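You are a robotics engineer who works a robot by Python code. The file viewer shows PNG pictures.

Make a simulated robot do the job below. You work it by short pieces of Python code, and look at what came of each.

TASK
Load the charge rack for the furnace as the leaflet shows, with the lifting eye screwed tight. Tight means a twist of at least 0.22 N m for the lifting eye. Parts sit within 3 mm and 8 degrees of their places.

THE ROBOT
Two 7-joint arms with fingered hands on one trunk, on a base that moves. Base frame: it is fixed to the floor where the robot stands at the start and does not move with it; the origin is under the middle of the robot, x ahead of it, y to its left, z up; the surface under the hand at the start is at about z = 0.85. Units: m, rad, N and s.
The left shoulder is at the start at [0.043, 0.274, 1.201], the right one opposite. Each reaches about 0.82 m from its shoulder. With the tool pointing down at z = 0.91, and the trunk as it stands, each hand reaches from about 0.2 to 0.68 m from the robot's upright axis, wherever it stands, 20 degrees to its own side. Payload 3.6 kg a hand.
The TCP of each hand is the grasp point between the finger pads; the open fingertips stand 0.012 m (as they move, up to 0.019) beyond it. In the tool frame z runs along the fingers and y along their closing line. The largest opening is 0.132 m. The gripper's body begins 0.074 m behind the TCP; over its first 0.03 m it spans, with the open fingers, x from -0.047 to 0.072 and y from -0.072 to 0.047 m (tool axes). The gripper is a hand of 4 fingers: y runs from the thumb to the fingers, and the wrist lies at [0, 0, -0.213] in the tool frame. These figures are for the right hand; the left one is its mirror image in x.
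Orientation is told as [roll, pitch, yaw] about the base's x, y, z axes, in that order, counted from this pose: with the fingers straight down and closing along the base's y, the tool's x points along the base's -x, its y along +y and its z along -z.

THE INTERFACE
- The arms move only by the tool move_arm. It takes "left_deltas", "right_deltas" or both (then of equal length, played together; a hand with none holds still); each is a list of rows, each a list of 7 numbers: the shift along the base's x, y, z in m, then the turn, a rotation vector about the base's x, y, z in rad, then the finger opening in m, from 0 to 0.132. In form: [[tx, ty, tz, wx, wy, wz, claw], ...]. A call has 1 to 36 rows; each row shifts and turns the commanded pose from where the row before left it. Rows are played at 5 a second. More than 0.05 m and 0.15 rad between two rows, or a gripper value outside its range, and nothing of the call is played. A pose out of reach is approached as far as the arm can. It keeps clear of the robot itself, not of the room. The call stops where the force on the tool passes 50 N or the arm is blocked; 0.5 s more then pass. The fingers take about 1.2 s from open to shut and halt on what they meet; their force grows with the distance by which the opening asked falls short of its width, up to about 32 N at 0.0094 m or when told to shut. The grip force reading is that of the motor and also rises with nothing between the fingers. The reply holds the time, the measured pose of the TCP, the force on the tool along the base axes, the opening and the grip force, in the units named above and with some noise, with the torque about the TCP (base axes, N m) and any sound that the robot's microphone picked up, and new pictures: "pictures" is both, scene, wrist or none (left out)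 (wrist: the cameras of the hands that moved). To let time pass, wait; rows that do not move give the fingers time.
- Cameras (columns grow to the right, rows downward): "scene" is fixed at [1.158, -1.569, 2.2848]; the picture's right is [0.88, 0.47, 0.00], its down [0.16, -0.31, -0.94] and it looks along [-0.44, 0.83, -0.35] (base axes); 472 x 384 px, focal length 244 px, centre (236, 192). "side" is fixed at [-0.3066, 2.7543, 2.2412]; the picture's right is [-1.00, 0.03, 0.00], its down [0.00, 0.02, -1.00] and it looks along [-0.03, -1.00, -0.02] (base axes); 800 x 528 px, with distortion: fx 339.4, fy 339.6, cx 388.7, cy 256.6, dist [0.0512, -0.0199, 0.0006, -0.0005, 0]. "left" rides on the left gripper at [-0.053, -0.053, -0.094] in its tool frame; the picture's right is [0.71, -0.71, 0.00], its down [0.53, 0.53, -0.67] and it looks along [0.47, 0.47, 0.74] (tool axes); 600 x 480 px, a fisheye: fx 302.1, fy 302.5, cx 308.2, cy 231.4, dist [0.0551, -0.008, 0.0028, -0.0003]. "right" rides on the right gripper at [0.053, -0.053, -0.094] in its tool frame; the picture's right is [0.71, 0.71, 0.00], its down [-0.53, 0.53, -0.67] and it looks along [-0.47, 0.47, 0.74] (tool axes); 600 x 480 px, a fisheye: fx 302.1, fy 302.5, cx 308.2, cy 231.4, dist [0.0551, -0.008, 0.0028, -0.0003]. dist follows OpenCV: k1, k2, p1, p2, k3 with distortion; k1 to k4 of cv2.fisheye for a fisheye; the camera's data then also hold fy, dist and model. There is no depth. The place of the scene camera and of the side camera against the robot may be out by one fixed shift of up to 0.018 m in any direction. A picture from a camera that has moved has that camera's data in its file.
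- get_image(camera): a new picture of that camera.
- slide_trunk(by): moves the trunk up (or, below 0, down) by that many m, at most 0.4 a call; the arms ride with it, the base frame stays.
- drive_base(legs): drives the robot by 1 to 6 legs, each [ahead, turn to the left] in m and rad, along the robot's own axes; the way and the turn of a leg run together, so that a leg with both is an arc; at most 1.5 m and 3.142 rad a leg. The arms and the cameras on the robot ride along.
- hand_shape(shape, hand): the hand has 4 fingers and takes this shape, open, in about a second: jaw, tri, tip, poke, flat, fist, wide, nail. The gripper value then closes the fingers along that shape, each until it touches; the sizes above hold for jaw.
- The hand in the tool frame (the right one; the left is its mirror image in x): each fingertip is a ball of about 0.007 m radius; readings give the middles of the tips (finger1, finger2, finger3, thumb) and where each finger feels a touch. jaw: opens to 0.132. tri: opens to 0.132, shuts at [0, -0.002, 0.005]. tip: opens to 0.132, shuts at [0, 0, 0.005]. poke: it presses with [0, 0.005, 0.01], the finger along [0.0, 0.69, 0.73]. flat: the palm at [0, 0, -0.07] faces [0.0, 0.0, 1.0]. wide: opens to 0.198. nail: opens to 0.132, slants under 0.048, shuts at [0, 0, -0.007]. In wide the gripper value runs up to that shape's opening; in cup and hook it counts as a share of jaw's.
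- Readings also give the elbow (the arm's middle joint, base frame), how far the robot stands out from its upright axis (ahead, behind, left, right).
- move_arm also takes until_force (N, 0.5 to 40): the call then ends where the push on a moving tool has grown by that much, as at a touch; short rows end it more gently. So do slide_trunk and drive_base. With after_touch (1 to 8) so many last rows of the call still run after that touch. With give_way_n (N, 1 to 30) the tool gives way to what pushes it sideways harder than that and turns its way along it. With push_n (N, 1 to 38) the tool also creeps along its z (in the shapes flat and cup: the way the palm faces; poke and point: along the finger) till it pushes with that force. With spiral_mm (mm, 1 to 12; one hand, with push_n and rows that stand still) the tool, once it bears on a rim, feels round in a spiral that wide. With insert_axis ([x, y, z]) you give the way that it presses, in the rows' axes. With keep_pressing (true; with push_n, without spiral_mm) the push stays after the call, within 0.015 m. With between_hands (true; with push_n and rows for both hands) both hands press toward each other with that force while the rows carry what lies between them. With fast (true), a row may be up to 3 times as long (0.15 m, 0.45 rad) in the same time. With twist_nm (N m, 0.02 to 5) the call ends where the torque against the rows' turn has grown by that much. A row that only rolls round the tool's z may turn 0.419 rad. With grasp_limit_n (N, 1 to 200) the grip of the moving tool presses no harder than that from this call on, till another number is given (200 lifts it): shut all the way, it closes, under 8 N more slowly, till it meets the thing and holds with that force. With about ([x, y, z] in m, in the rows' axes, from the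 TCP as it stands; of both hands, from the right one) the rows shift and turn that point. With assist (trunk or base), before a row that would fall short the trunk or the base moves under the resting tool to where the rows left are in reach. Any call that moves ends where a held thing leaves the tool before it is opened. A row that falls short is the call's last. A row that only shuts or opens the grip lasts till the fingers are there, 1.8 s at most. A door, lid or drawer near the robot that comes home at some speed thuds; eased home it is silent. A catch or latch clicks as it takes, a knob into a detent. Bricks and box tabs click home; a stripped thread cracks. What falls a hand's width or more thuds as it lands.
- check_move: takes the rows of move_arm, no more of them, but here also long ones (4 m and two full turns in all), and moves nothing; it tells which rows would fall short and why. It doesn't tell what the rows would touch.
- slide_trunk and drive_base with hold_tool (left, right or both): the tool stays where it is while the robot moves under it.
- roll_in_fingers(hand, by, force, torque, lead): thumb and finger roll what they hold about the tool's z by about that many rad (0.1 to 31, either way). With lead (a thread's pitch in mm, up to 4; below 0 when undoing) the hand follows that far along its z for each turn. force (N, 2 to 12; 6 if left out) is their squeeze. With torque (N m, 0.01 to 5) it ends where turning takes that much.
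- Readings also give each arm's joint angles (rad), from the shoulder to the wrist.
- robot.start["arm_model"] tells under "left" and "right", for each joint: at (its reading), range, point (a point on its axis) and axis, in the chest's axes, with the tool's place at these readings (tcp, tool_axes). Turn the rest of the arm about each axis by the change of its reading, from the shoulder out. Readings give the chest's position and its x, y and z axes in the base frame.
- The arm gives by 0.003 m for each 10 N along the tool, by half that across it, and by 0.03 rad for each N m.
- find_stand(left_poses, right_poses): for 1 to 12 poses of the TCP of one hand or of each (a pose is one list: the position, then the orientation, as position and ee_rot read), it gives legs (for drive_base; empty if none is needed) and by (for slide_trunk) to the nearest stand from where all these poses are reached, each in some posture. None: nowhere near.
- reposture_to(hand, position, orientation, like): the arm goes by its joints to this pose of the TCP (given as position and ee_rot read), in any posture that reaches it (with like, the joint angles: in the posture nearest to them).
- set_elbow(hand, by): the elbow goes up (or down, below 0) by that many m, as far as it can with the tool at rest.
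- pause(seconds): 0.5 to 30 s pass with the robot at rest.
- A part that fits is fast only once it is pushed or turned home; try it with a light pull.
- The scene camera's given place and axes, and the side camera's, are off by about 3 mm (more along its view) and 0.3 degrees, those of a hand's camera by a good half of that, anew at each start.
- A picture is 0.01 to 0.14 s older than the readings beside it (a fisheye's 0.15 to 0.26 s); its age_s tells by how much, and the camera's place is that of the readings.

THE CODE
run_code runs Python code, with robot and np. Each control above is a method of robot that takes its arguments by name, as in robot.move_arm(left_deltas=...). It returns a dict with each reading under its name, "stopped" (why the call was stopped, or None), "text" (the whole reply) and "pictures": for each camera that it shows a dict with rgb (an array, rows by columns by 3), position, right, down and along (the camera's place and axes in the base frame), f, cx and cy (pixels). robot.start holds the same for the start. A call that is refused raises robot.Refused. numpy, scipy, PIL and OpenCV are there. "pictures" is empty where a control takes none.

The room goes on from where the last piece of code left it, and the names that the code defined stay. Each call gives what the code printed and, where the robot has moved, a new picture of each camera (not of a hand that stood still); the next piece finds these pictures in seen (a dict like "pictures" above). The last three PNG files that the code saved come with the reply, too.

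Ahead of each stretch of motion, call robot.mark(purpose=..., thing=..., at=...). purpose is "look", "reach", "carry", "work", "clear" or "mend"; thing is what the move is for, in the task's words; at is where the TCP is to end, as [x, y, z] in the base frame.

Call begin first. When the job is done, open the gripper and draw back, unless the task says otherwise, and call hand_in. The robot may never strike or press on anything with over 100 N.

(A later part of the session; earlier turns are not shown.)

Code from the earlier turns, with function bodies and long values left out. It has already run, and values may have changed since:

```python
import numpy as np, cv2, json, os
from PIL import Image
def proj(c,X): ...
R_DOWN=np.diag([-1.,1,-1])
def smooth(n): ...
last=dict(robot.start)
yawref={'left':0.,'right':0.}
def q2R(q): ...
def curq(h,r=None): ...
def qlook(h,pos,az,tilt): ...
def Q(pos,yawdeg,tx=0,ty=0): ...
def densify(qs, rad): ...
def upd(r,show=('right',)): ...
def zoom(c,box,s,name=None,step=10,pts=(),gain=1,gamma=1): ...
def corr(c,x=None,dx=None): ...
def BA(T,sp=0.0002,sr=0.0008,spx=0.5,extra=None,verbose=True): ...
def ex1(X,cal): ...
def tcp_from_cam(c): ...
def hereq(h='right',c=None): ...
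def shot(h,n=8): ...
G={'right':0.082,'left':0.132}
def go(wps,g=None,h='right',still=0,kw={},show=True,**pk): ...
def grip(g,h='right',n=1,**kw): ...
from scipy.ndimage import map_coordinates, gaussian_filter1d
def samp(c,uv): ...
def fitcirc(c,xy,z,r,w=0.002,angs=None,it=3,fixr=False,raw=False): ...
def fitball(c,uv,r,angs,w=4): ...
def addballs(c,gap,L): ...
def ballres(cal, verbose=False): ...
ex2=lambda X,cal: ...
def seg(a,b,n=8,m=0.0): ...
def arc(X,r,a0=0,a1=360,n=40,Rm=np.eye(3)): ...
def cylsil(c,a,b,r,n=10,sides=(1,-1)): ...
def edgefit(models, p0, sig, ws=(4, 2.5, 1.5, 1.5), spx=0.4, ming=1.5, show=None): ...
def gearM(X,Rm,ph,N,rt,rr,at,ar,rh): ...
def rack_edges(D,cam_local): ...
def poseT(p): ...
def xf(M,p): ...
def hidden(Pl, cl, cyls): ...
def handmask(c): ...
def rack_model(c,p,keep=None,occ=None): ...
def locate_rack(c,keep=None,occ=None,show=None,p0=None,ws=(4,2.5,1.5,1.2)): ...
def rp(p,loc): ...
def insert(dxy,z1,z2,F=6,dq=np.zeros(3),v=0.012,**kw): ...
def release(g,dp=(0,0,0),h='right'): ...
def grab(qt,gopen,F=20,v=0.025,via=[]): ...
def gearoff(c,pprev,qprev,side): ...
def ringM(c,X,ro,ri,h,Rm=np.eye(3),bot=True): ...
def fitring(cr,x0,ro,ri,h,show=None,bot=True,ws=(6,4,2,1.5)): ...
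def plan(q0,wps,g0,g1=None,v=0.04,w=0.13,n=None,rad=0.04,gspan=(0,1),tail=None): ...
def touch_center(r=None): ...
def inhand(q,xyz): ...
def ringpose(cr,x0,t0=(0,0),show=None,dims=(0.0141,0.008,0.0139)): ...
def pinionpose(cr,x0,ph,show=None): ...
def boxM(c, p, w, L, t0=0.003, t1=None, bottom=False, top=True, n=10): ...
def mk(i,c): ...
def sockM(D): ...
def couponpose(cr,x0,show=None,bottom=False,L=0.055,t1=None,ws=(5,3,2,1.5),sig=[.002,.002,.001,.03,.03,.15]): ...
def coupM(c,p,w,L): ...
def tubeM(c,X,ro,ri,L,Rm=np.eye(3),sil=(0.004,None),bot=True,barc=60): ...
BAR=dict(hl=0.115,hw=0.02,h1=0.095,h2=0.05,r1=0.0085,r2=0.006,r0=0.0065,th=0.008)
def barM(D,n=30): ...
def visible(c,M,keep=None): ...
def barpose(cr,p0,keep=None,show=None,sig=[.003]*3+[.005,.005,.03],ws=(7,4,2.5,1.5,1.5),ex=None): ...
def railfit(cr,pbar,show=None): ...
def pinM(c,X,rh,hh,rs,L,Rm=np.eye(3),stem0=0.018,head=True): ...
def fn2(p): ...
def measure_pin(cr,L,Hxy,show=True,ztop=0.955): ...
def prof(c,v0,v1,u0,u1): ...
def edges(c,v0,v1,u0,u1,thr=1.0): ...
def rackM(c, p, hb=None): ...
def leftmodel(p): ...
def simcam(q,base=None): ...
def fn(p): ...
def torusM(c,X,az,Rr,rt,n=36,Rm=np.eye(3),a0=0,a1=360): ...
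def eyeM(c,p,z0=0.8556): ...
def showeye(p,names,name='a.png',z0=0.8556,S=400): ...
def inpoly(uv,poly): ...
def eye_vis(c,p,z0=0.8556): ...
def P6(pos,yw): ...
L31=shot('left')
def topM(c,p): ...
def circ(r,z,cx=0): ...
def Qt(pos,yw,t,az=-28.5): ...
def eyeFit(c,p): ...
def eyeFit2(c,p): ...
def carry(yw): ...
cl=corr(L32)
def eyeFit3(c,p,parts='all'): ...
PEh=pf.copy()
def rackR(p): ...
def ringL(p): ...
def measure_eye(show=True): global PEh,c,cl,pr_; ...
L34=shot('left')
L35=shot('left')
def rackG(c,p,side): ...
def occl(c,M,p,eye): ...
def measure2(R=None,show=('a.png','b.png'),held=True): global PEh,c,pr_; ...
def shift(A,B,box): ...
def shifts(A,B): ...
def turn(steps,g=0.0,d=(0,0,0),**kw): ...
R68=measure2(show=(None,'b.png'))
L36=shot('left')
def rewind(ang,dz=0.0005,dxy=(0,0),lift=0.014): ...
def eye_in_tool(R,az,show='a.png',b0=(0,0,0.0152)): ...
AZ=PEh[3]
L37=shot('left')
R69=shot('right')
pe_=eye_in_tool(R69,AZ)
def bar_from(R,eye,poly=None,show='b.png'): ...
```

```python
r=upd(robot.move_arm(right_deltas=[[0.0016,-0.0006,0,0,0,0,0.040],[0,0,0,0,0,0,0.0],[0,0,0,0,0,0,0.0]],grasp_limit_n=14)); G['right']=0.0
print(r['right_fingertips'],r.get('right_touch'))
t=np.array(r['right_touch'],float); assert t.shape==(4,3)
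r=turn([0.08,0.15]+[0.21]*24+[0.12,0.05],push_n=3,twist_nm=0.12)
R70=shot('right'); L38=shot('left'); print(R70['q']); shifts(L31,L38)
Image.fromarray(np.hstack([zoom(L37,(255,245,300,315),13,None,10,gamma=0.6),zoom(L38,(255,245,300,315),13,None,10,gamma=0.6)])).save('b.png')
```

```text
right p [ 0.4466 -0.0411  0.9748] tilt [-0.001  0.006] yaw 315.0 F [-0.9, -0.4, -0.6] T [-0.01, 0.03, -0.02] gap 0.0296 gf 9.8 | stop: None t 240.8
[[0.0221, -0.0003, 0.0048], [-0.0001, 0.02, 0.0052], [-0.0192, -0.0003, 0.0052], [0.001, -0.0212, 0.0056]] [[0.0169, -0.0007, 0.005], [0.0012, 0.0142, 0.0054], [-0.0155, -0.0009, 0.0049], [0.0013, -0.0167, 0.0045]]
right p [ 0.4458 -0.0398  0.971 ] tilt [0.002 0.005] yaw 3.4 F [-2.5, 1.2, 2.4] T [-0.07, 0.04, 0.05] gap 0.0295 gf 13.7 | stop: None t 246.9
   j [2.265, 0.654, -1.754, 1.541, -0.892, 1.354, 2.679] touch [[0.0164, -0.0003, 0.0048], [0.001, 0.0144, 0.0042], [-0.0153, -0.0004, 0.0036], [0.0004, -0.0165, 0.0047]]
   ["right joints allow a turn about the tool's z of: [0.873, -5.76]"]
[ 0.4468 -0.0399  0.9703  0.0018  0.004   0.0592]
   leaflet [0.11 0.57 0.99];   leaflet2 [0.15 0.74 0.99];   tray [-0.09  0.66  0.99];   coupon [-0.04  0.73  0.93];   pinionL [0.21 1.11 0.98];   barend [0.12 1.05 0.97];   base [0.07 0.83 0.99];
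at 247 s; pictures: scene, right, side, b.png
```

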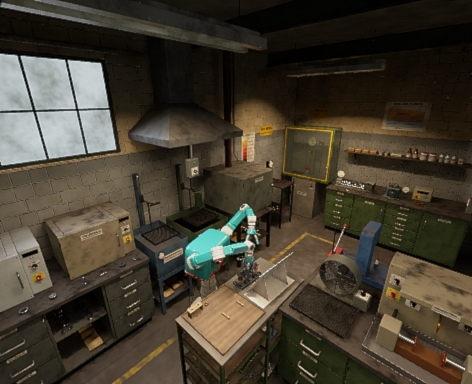

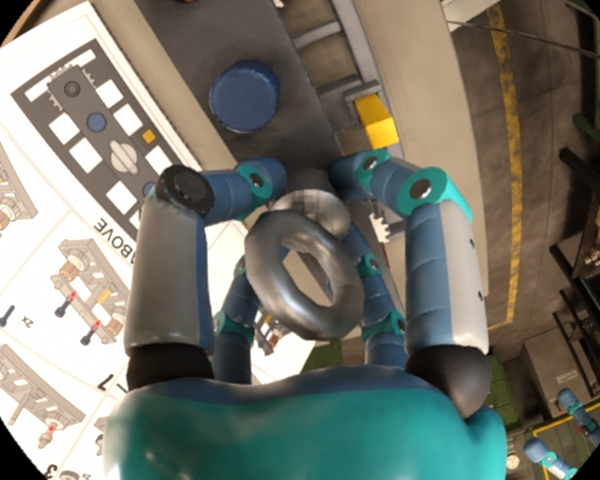

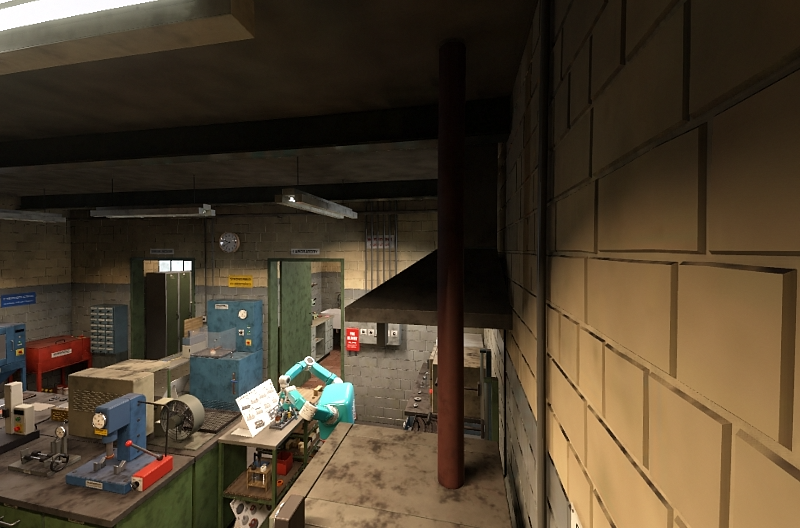

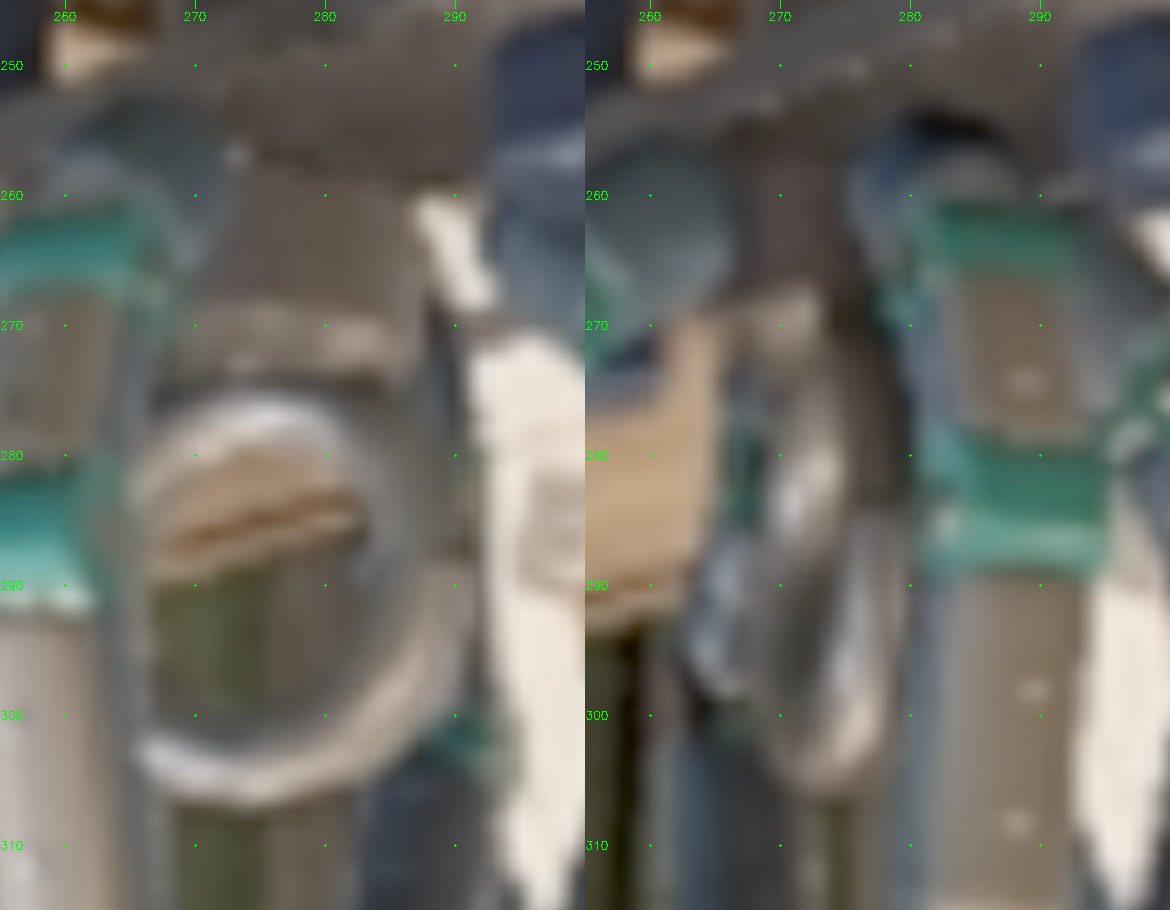

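```python
AZ=pe_[3]-np.radians(311.6)
pe2=eye_in_tool(R70,AZ,b0=(0,0,0.0145))
c=corr(R70)
def bar2(p):
    t,Rm=poseT(p); hw=BAR['hw']; X=t+Rm@[-0.05,0,0]+np.r_[p[6:8],0]; v=c['position']-X; a=np.degrees(np.arctan2(v[1],v[0]))
    return np.vstack([xf(seg([-0.072,-hw,0],[-0.022,-hw,0],20),p[:6]),xf(seg([-0.072,hw,0],[-0.014,hw,0],20),p[:6]),xf(seg([-0.072,hw,-0.007],[-0.014,hw,-0.007],20),p[:6]),arc(X+[0,0,0.0136],0.0109,a+60,a+300,30),arc(X,0.0109,a-70,a+70,14)])
p,sd,rms=edgefit([(c,bar2)],[*pe2[:2],0.9553,0,0,np.radians(72.3),0,0],[.002,.002,.002,.003,.003,.01,.001,.001],ws=(5,3,2,1.5,1.5),show=['b.png'])
print(np.round(p,4),np.round(sd*1e3,2),rms,'bar-eye',np.round((p[:3]-pe2[:3])*1e3,1))
zoom(L38,(255,245,300,280),22,'c.png',10,gain=2,gamma=0.8)
```

```text
eye [ 0.4469 -0.0391  0.9566 -7.7327] az -443.1 sd [0.09 0.08 0.14 4.8 ] 0.45 eye - tcp (mm) [  0.1   0.8 -13.7]
[ 0.4456 -0.0399  0.9539 -0.0023 -0.0784  1.2658  0.0012 -0.0005] [ 0.37  1.05  0.28  4.21 11.3   2.61  0.35  1.04] 0.31802876074943154 bar-eye [-1.3 -0.8 -2.7]
at 247 s; pictures: a.png, b.png, c.png
```

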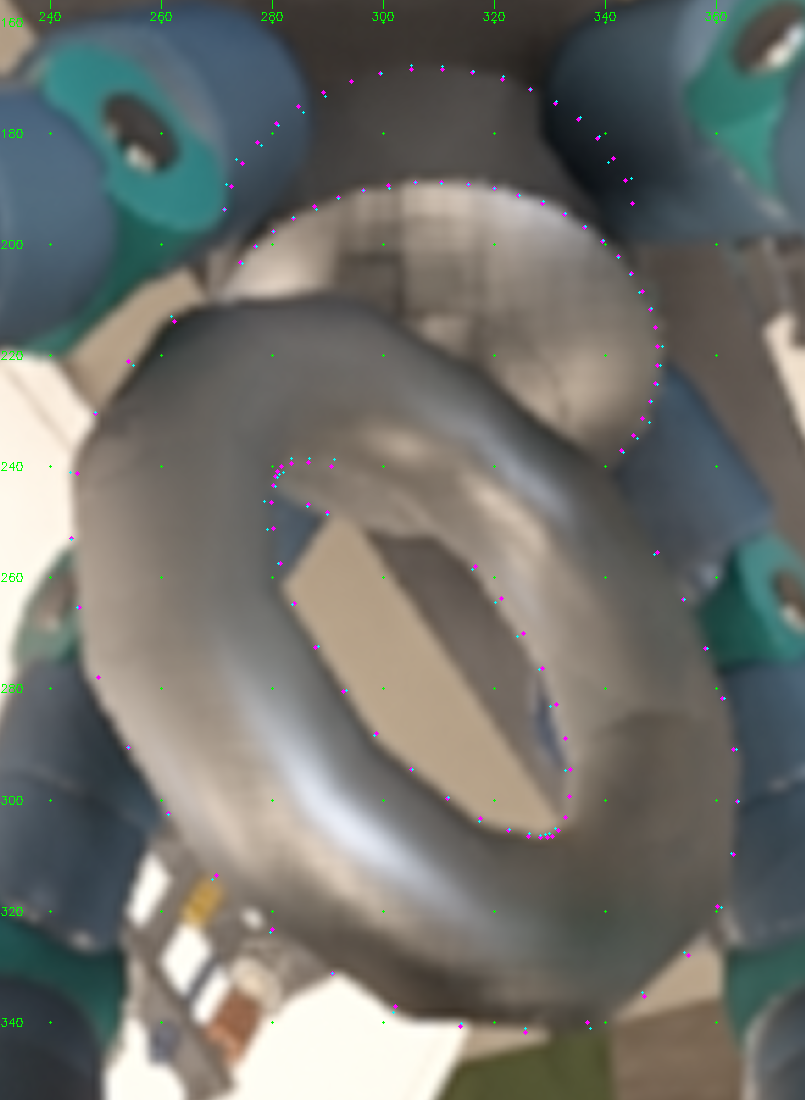

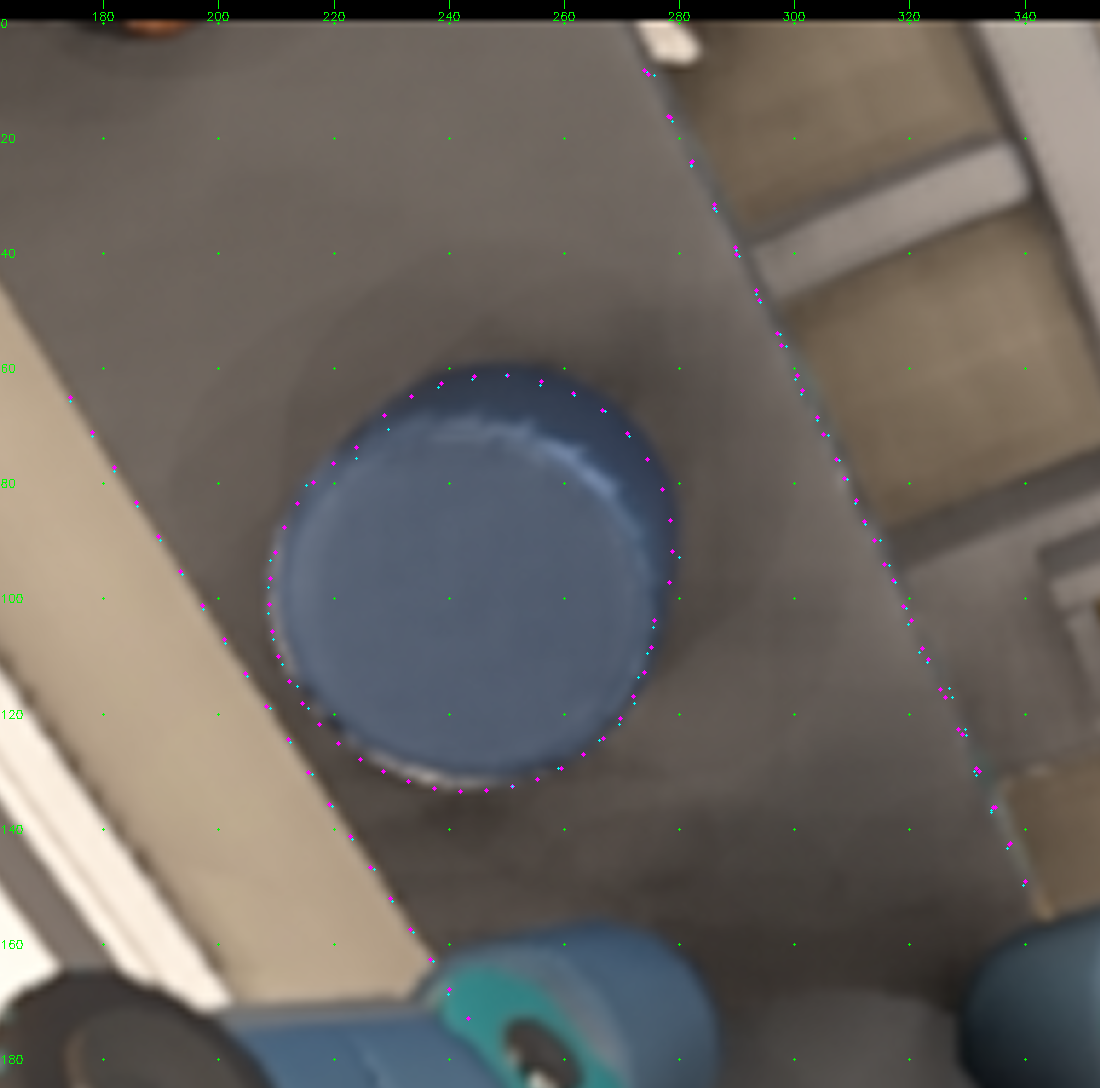

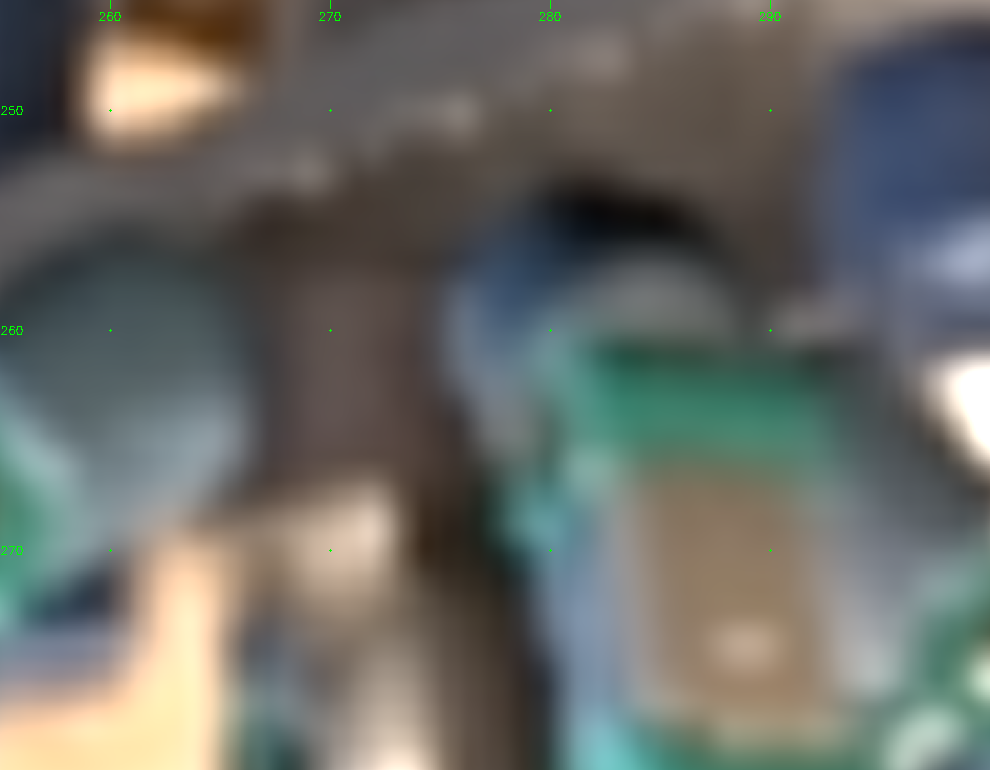

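```python
def leftgap(L,name=None):
    global cl
    cl=corr(L)
    M0=leftmodel(np.r_[0.444,-0.0415,0.956,0,0,np.radians(72.3),0.0114,0.0071]); uv=proj(cl,M0[:,:3]); ok=~inpoly(uv,[(235,262),(255,252),(300,250),(312,255),(312,300),(235,300)])
    pp,sd,rms=edgefit([(cl,lambda p:leftmodel(p)[ok])],[0.444,-0.0415,0.956,0,0,np.radians(72.3),0.0114,0.0071],[.002,.002,.002,.003,.003,.002,.0003,.0003],ws=(3,2,1.5,1.5))
    v=cl['position']-pp[:3]; v[2]=0; v/=np.linalg.norm(v)
    print('bar',np.round(pp[:3],4),'%.2f'%rms,[ (g,np.round(proj(cl,pp[:3]+0.016*v+[0,0,g*1e-3])[1],1),np.round(proj(cl,pp[:3]+0.016*v+[0,0,g*1e-3+0.0145])[1],1)) for g in(0,2,4,6)],'u',np.round(proj(cl,pp[:3])[0],1))
    return pp
def vedges(c,u0,u1,v0,v1,thr=1.5):
    vs=np.arange(v0,v1,0.1); I=np.mean([samp(c,np.stack([np.full_like(vs,u),vs],-1)) for u in np.arange(u0,u1+0.01,0.5)],0); g=gaussian_filter1d(I.mean(1),5,order=1)*10
    return [(round(float(vs[i]),1),round(float(g[i]),1)) for i in range(1,len(g)-1) if abs(g[i])>abs(g[i-1]) and abs(g[i])>=abs(g[i+1]) and abs(g[i])>thr]
for L,u in((L34,(279,282)),(L35,(274,278)),(L36,(270,273)),(L37,(276,280)),(L38,(269,272))):
    leftgap(L); print('     ',vedges(cl,*u,251,274))
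```

```text
bar [ 0.4429 -0.0413  0.956 ] 0.20 [(0, 253.1, 263.7), (2, 254.6, 265.1), (4, 256.0, 266.6), (6, 257.5, 268.1)] u 275.3
      [(252.0, -1.6), (253.8, -1.9), (259.1, 6.3), (262.7, -1.6), (265.5, 1.7), (269.6, 22.5), (273.2, -6.8)]
bar [ 0.4447 -0.0415  0.9559] 0.29 [(0, 253.5, 264.0), (2, 254.9, 265.4), (4, 256.3, 266.9), (6, 257.8, 268.4)] u 275.8
      [(251.7, -3.2), (256.2, -2.7), (258.7, 5.5), (268.4, 44.9), (273.1, -19.3)]
bar [ 0.4443 -0.0408  0.9563] 0.29 [(0, 253.7, 264.2), (2, 255.2, 265.7), (4, 256.6, 267.2), (6, 258.0, 268.7)] u 275.4
      [(252.4, -6.8), (256.2, 2.7), (258.2, -2.4), (268.4, 18.4), (272.9, -8.5)]
bar [ 0.4448 -0.0413  0.9559] 0.23 [(0, 253.6, 264.1), (2, 255.0, 265.6), (4, 256.5, 267.1), (6, 257.9, 268.5)] u 275.5
      [(251.8, -1.8), (256.0, -3.1), (258.4, 5.1), (268.5, 13.3), (273.2, -12.6)]
bar [ 0.4438 -0.0401  0.9566] 0.33 [(0, 253.7, 264.2), (2, 255.1, 265.7), (4, 256.6, 267.2), (6, 258.0, 268.6)] u 275.8
      [(253.6, -7.3), (257.5, 4.4), (267.9, 20.2), (271.5, -12.1)]
at 247 s; pictures: none, as the robot has not moved
```

```python
def rewind(ang,dz=0.0005,dxy=(0,0),lift=0.014):
    rest=ang-0.24; n=int(np.ceil((rest-0.5)/0.41)); st=[0.25]+[(rest-0.5)/n]*n+[0.25]
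    rows=[[0,0,0.001,0,0,0,0.043],[0,0,lift*0.45,0,0,0,0.053],[0,0,lift*0.55-0.001,0,0,0.12,0.066]]+[[0,0,0,0,0,float(s),0.066] for s in st]
    down=lift-dz
    rows+=[[dxy[0],dxy[1],-down*0.5,0,0,0.12,0.058],[0,0,-down*0.4,0,0,0,0.049],[0,0,-down*0.1,0,0,0,0.044],[0,0,0,0,0,0,0.044]]
    tx=robot.check_move(right_deltas=rows)['text']; assert tx.startswith('every'),tx
    y0=yawref['right']; r=robot.move_arm(right_deltas=rows); yawref['right']=y0+ang; G['right']=0.044
    upd(r); print('   j',r['right_joint angles'],r.get('right_touch'))
    print('  ',[l for l in r['text'].split('\n') if not l.startswith(('left','right_','right j','clock','chest','stands','robot x','trunk'))])
    return r
def regrip(az,F,zrel=0.0163):
    R=shot('right'); p=eye_in_tool(R,az,b0=(0,0,zrel)); d=p[:3]-R['q'][:3]
    assert np.abs(d[:2]).max()<0.0045 and abs(d[2]+zrel)<0.003,d
    dd=0.75*np.r_[d[:2]-[0.0003,-0.0003],d[2]+zrel]
    rows=([[*map(float,dd),0,0,0,0.040]] if np.linalg.norm(dd)>0.0006 else [])+[[0,0,0,0,0,0,0.0],[0,0,0,0,0,0,0.0]]
    r=upd(robot.move_arm(right_deltas=rows,grasp_limit_n=F)); G['right']=0.0
    print('   touch',r.get('right_touch')); t=np.array(r['right_touch'],float); assert t.shape==(4,3)
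    return p
rewind(np.radians(312),dz=0.0022)
L39=shot('left'); leftgap(L39); print(vedges(cl,276,280,251,274))
pe3=regrip(pe2[3],14)
r=turn([0.1,0.2]+[0.30]*16+[0.2,0.1,0.04],push_n=2.5,twist_nm=0.12)
R71=shot('right'); L40=shot('left'); print(R71['q']); shifts(L31,L40); leftgap(L40); print(vedges(cl,269,272,251,274))
Image.fromarray(np.hstack([zoom(L39,(255,245,300,315),13,None,10,gamma=0.6),zoom(L40,(255,245,300,315),13,None,10,gamma=0.6)])).save('b.png')
```

```text
right p [ 0.4466 -0.0404  0.9717] tilt [-0.     0.006] yaw 315.3 F [-0.7, 0.4, -0.2] T [0.0, -0.01, 0.02] gap 0.0438 gf 0.0 | stop: None t 251.6
   j [1.859, 0.604, -1.152, 1.532, -1.309, 1.758, -2.566] None
   []
bar [ 0.4438 -0.0412  0.9562] 0.21 [(0, 253.7, 264.2), (2, 255.2, 265.7), (4, 256.6, 267.2), (6, 258.0, 268.6)] u 275.4
[(251.7, -2.3), (254.4, -1.8), (257.4, 5.9), (267.5, 30.8), (270.9, -36.9)]
eye [ 0.4471 -0.0418  0.9579 -7.7289] az -442.8 sd [0.08 0.03 0.08 5.29] 0.30 eye - tcp (mm) [  0.1  -0.5 -14.3]
right p [ 0.4471 -0.0418  0.9739] tilt [-0.     0.006] yaw 315.2 F [-0.6, 0.6, -0.5] T [0.01, -0.02, 0.01] gap 0.0291 gf 10.0 | stop: None t 253.2
   touch [[0.0166, 0.0004, 0.005], [0.0009, 0.0128, 0.0055], [-0.0152, -0.0013, 0.0043], [-0.0004, -0.0176, 0.0052]]
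right p [ 0.4458 -0.0383  0.9726] tilt [-0.004  0.004] yaw 3.8 F [-2.0, 1.6, 1.8] T [-0.04, 0.02, 0.0] gap 0.0291 gf 13.8 | stop: None t 257.7
   j [2.251, 0.651, -1.73, 1.538, -0.911, 1.372, 2.686] touch [[0.0172, 0.0006, 0.0047], [-0.0002, 0.0133, 0.0055], [-0.0145, 0.0002, 0.0052], [0.0, -0.0182, 0.0043]]
   ["right joints allow a turn about the tool's z of: [0.873, -5.76]"]
[ 0.4471 -0.0398  0.9706 -0.0066  0.0031  0.0661]
   leaflet [0.12 0.59 0.99];   leaflet2 [0.16 0.69 0.99];   tray [-0.1   0.63  0.99];   coupon [-0.08  0.74  0.93];   pinionL [0.19 1.05 0.98];   barend [0.11 1.01 0.97];   base [0.09 0.81 0.99];
bar [ 0.4438 -0.041   0.9562] 0.30 [(0, 253.7, 264.2), (2, 255.1, 265.6), (4, 256.5, 267.1), (6, 258.0, 268.6)] u 275.7
[(253.5, -6.0), (258.0, 1.6), (266.2, 28.8), (269.5, -35.4), (272.3, 5.8)]
at 258 s; pictures: scene, side, a.png, b.png
```

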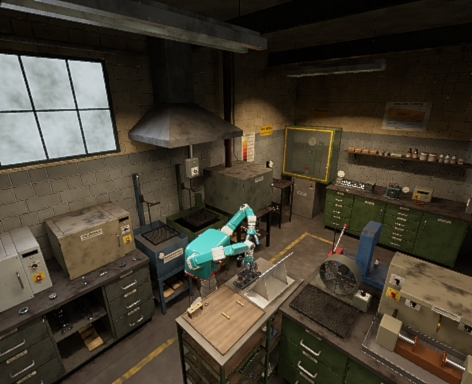

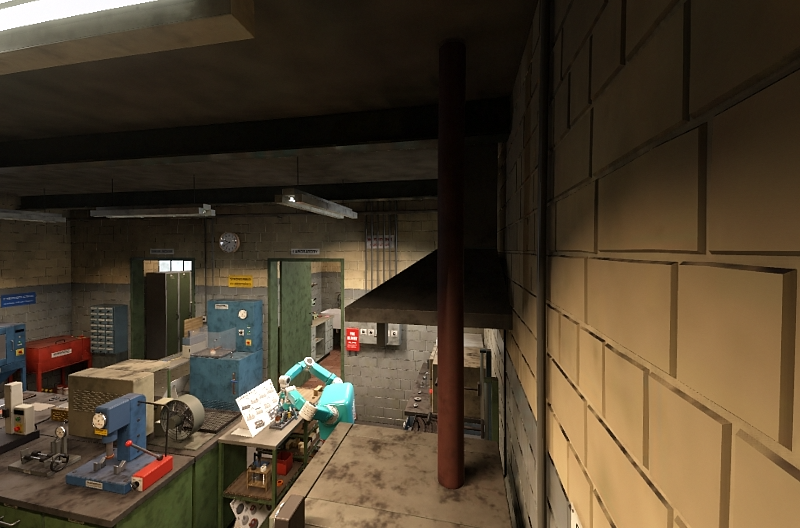

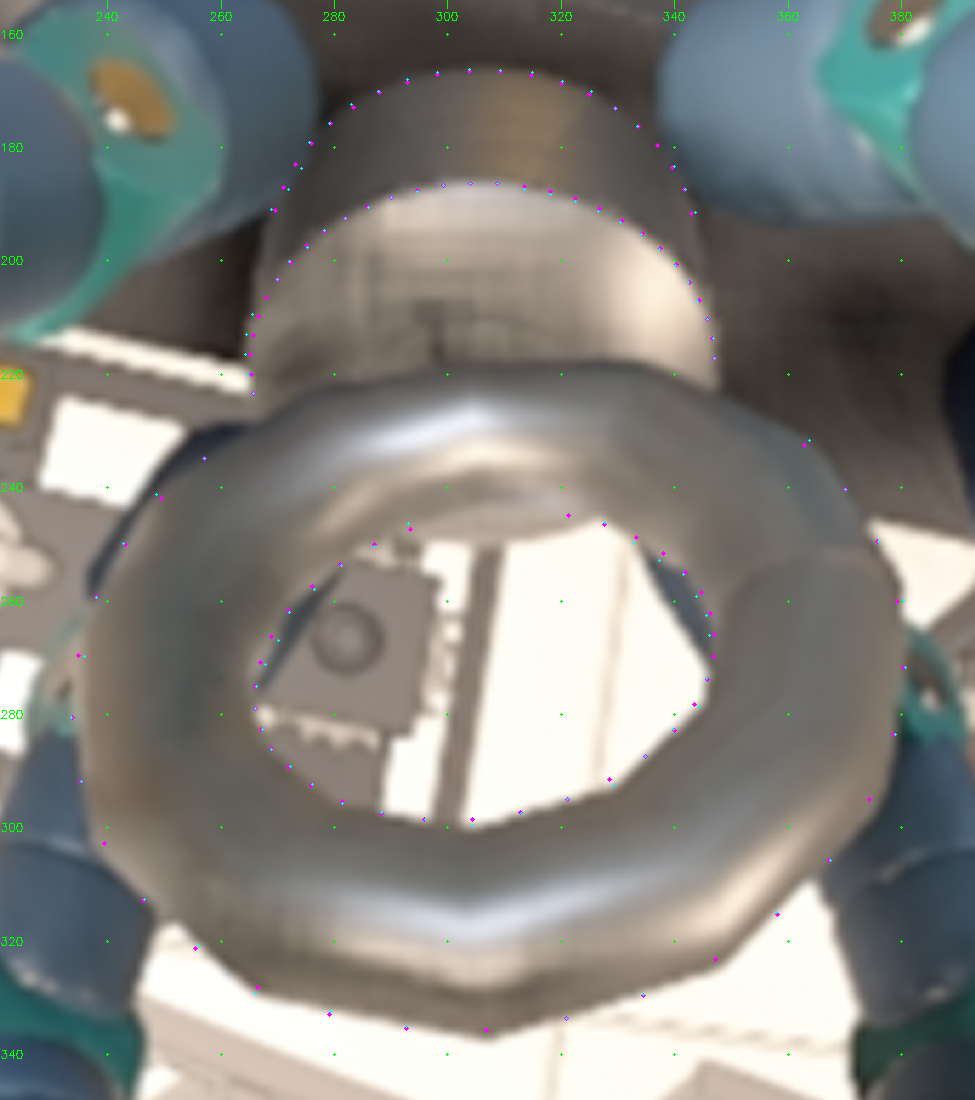

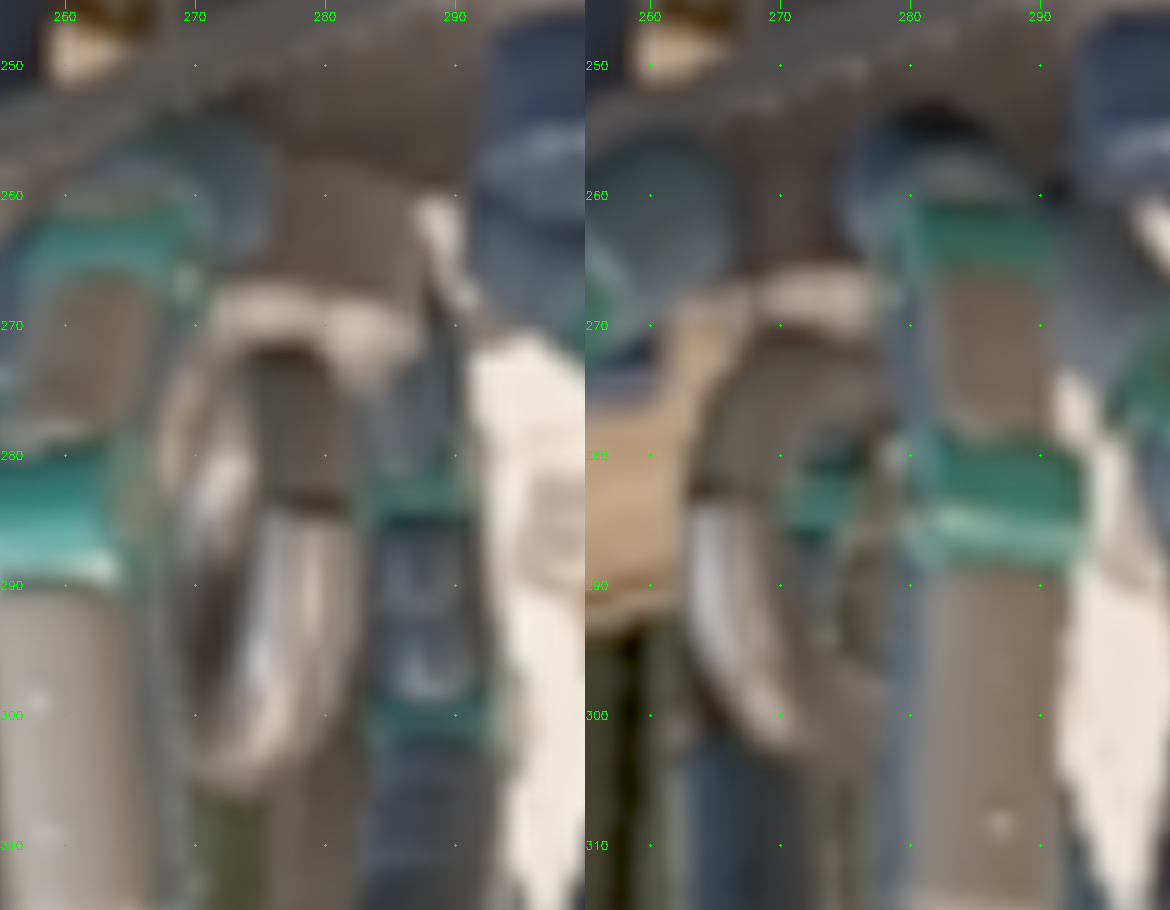

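```python
AZ=pe3[3]-np.radians(311.4)
rewind(np.radians(312),dz=0.0006)
L41=shot('left'); leftgap(L41); print(vedges(cl,276,280,251,274))
R72=shot('right'); pe4=eye_in_tool(R72,AZ,b0=(0,0,0.016))
pb=bar_from(R72,pe4,poly=[(112,360),(115,195),(140,155),(185,150),(200,158),(228,140),(272,140),(285,162),(330,162),(338,138),(410,128),(425,150),(470,155),(498,205),(500,360)])
zoom(L41,(250,240,305,315),13,'c.png',10,gamma=0.6)
```

```text
right p [ 0.4472 -0.0396  0.9711] tilt [-0.001  0.008] yaw 315.5 F [0.3, 0.6, 0.5] T [0.01, -0.02, -0.02] gap 0.0431 gf 0.0 | stop: None t 262.3
   j [1.836, 0.592, -1.126, 1.531, -1.332, 1.775, -2.566] None
   []
bar [ 0.4437 -0.0411  0.9562] 0.21 [(0, 253.7, 264.2), (2, 255.1, 265.6), (4, 256.5, 267.1), (6, 258.0, 268.6)] u 275.4
[(251.8, -2.0), (253.4, -2.2), (256.4, 5.4), (266.2, 37.0), (272.0, -21.1)]
eye [  0.447   -0.0414   0.9547 -13.1434] az -753.1 sd [0.11 0.03 0.16 3.21] 0.41 eye - tcp (mm) [ -0.6  -1.2 -13.8]
bar [ 0.4482 -0.0415  0.9541 -0.003  -0.0001  1.2632] 72.37 sd [0.15 0.58 0.14] 0.11 bar - eye base (mm) [ 1.2 -0.1 -0.6]
at 262 s; pictures: scene, right, side, a.png, b.png, c.png
```

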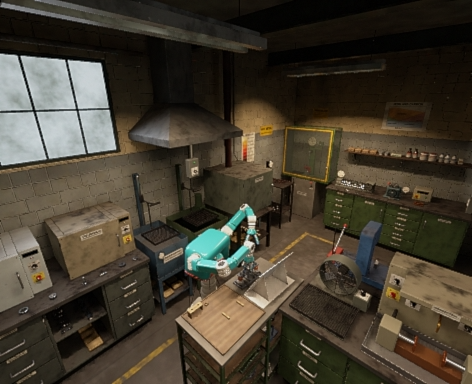

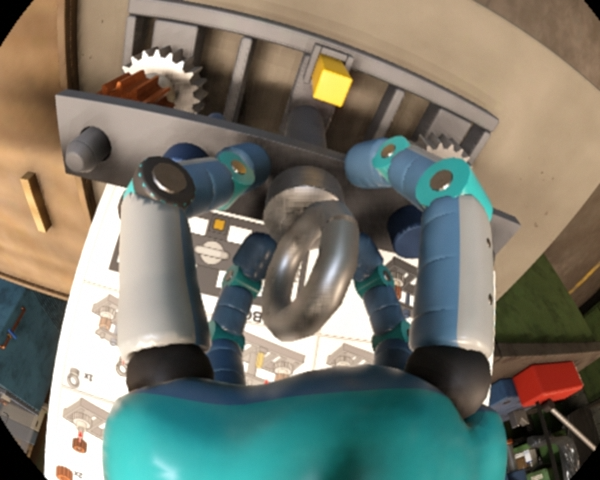

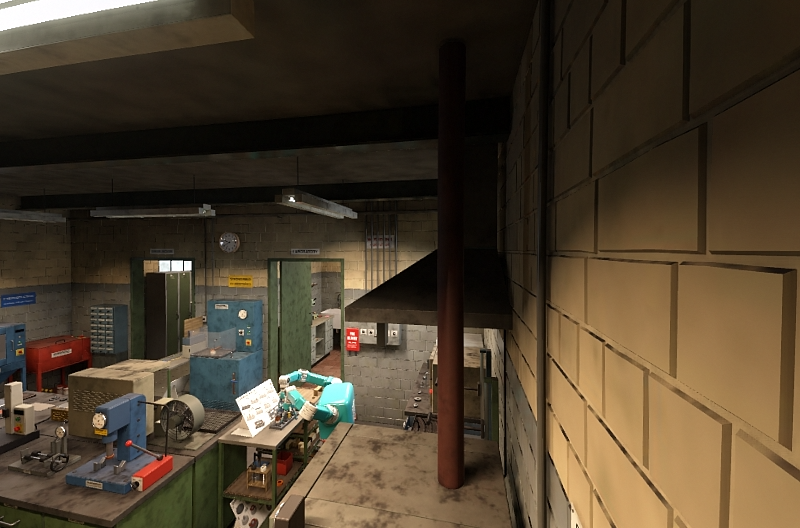

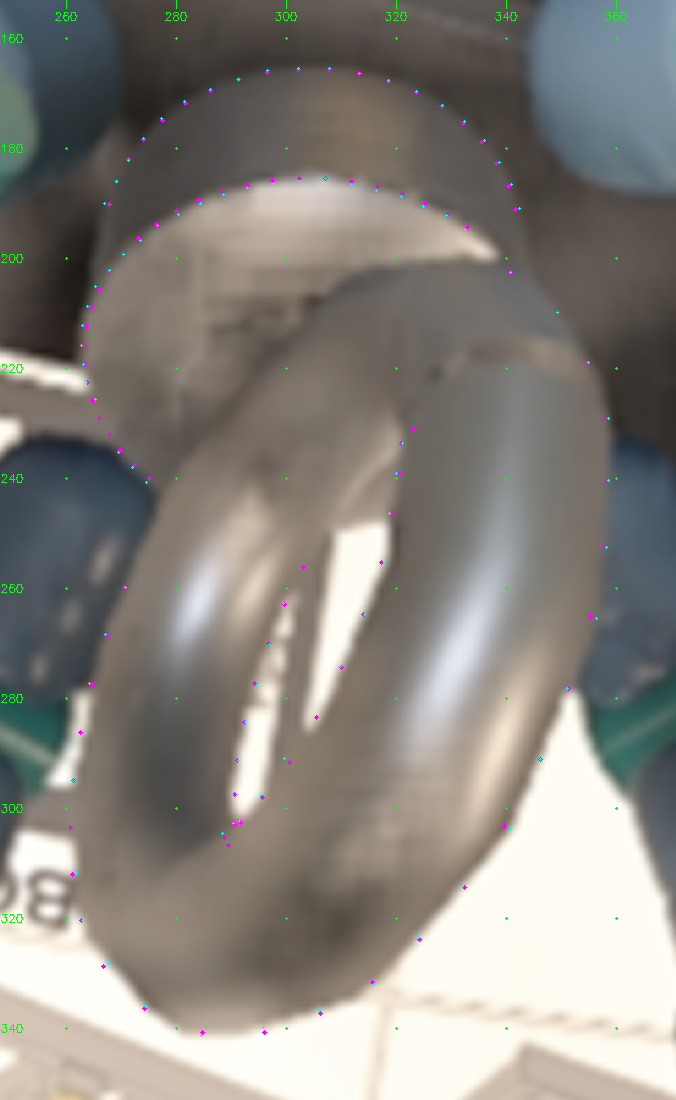

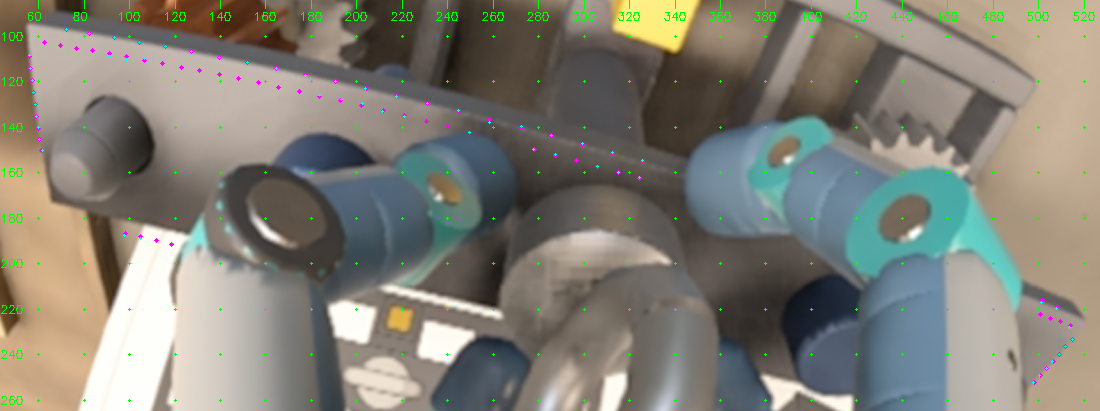

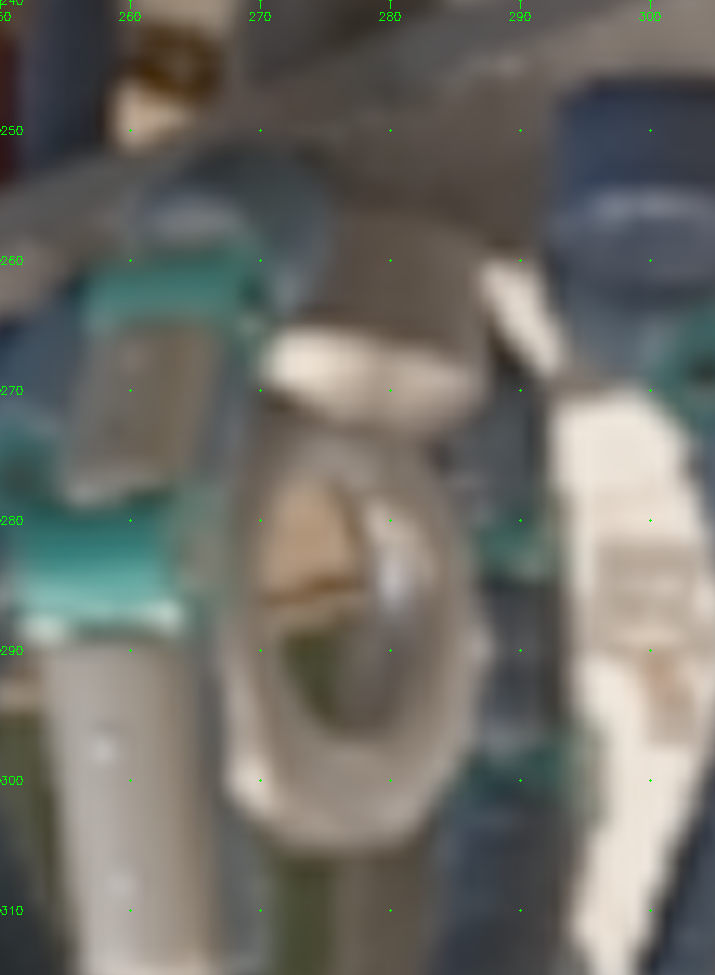

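```python
pb=bar_from(R72,np.r_[0.4452,-0.0412,pe4[2]],poly=[(112,360),(115,195),(140,155),(185,150),(200,158),(228,140),(272,140),(285,162),(330,162),(338,138),(410,128),(425,150),(470,155),(498,205),(500,360)])
print(pb[:3]-pe4[:3],R72['q'],R72.get('age_s'))
```

```text
bar [ 0.4452 -0.0406  0.954  -0.0022  0.0014  1.2614] 72.27 sd [0.08 0.3  0.09] 0.11 bar - eye base (mm) [ 0.   0.6 -0.6]
[-0.0018  0.0008 -0.0006] [ 0.4476 -0.0402  0.9685 -0.0007  0.0081  5.5065] 0.251
at 262 s; pictures: b.png
```

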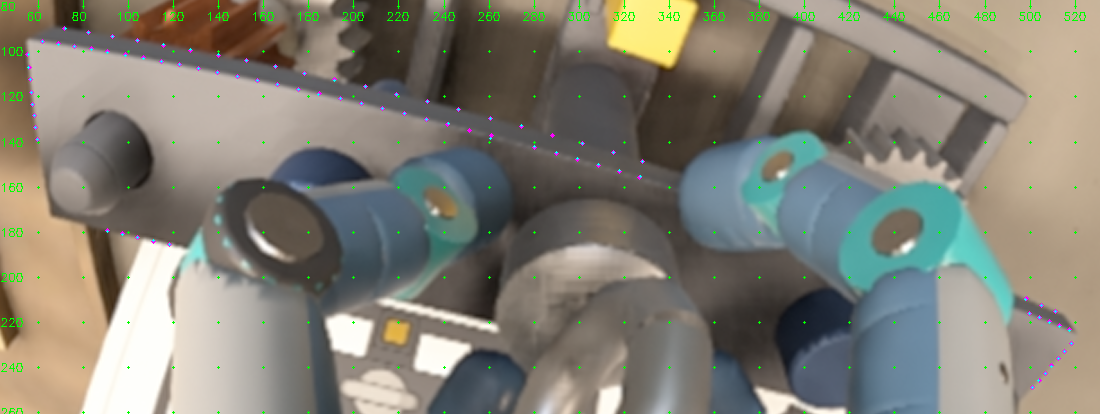

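```python
r=upd(robot.move_arm(right_deltas=[[-0.0007,-0.0007,0.0021,0,0,0,0.040],[0,0,0,0,0,0,0.0],[0,0,0,0,0,0,0.0]],grasp_limit_n=13)); G['right']=0.0
print(r['right_fingertips'],r.get('right_touch'))
t=np.array(r['right_touch'],float); assert t.shape==(4,3)
r=turn([0.08,0.14]+[0.18]*28+[0.12,0.05],push_n=2.5,twist_nm=0.10)
R73=shot('right'); L42=shot('left'); print(R73['q']); shifts(L31,L42); leftgap(L42); print(vedges(cl,269,272,251,274))
Image.fromarray(np.hstack([zoom(L41,(255,245,300,315),13,None,10,gamma=0.6),zoom(L42,(255,245,300,315),13,None,10,gamma=0.6)])).save('b.png')
```

```text
right p [ 0.4456 -0.0409  0.9732] tilt [-0.001  0.008] yaw 315.7 F [-1.2, 0.2, -0.6] T [-0.02, 0.06, 0.0] gap 0.0274 gf 12.9 | stop: None t 263.8
[[0.0217, 0.0007, 0.0044], [-0.0007, 0.0196, 0.005], [-0.0188, 0.0001, 0.0053], [-0.0005, -0.0211, 0.0045]] [[0.017, -0.0001, 0.0055], [0.0, 0.0149, 0.0042], [-0.0148, 0.0004, 0.0055], [0.0002, -0.0172, 0.0047]]
right p [ 0.4457 -0.0407  0.971 ] tilt [ 0.    -0.001] yaw 4.7 F [-0.3, 1.7, 3.2] T [-0.05, 0.05, 0.03] gap 0.0273 gf 13.1 | stop: None t 270.7
   j [2.208, 0.663, -1.674, 1.55, -0.962, 1.396, 2.7] touch [[0.0174, -0.0002, 0.0053], [-0.0001, 0.0152, 0.005], [-0.0145, 0.0001, 0.0046], [-0.0004, -0.0158, 0.0051]]
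   ["right joints allow a turn about the tool's z of: [0.873, -5.76]"]
[ 0.4464 -0.0413  0.9703 -0.0019  0.0006  0.0805]
   leaflet [-0.05  0.66  0.99];   leaflet2 [-0.01  0.83  0.99];   tray [-0.17  0.71  0.99];   coupon [-0.26  0.8   0.89];   pinionL [0.03 1.13 0.98];   barend [-0.06  1.09  0.97];   base [-0.17  0.91  0.99];
bar [ 0.4438 -0.0409  0.9563] 0.30 [(0, 253.7, 264.2), (2, 255.2, 265.7), (4, 256.6, 267.2), (6, 258.0, 268.6)] u 275.5
[(253.9, -6.4), (257.7, 2.5), (265.4, 13.2), (270.3, -11.3), (273.1, 24.2)]
at 271 s; pictures: scene, right, side, b.png
```

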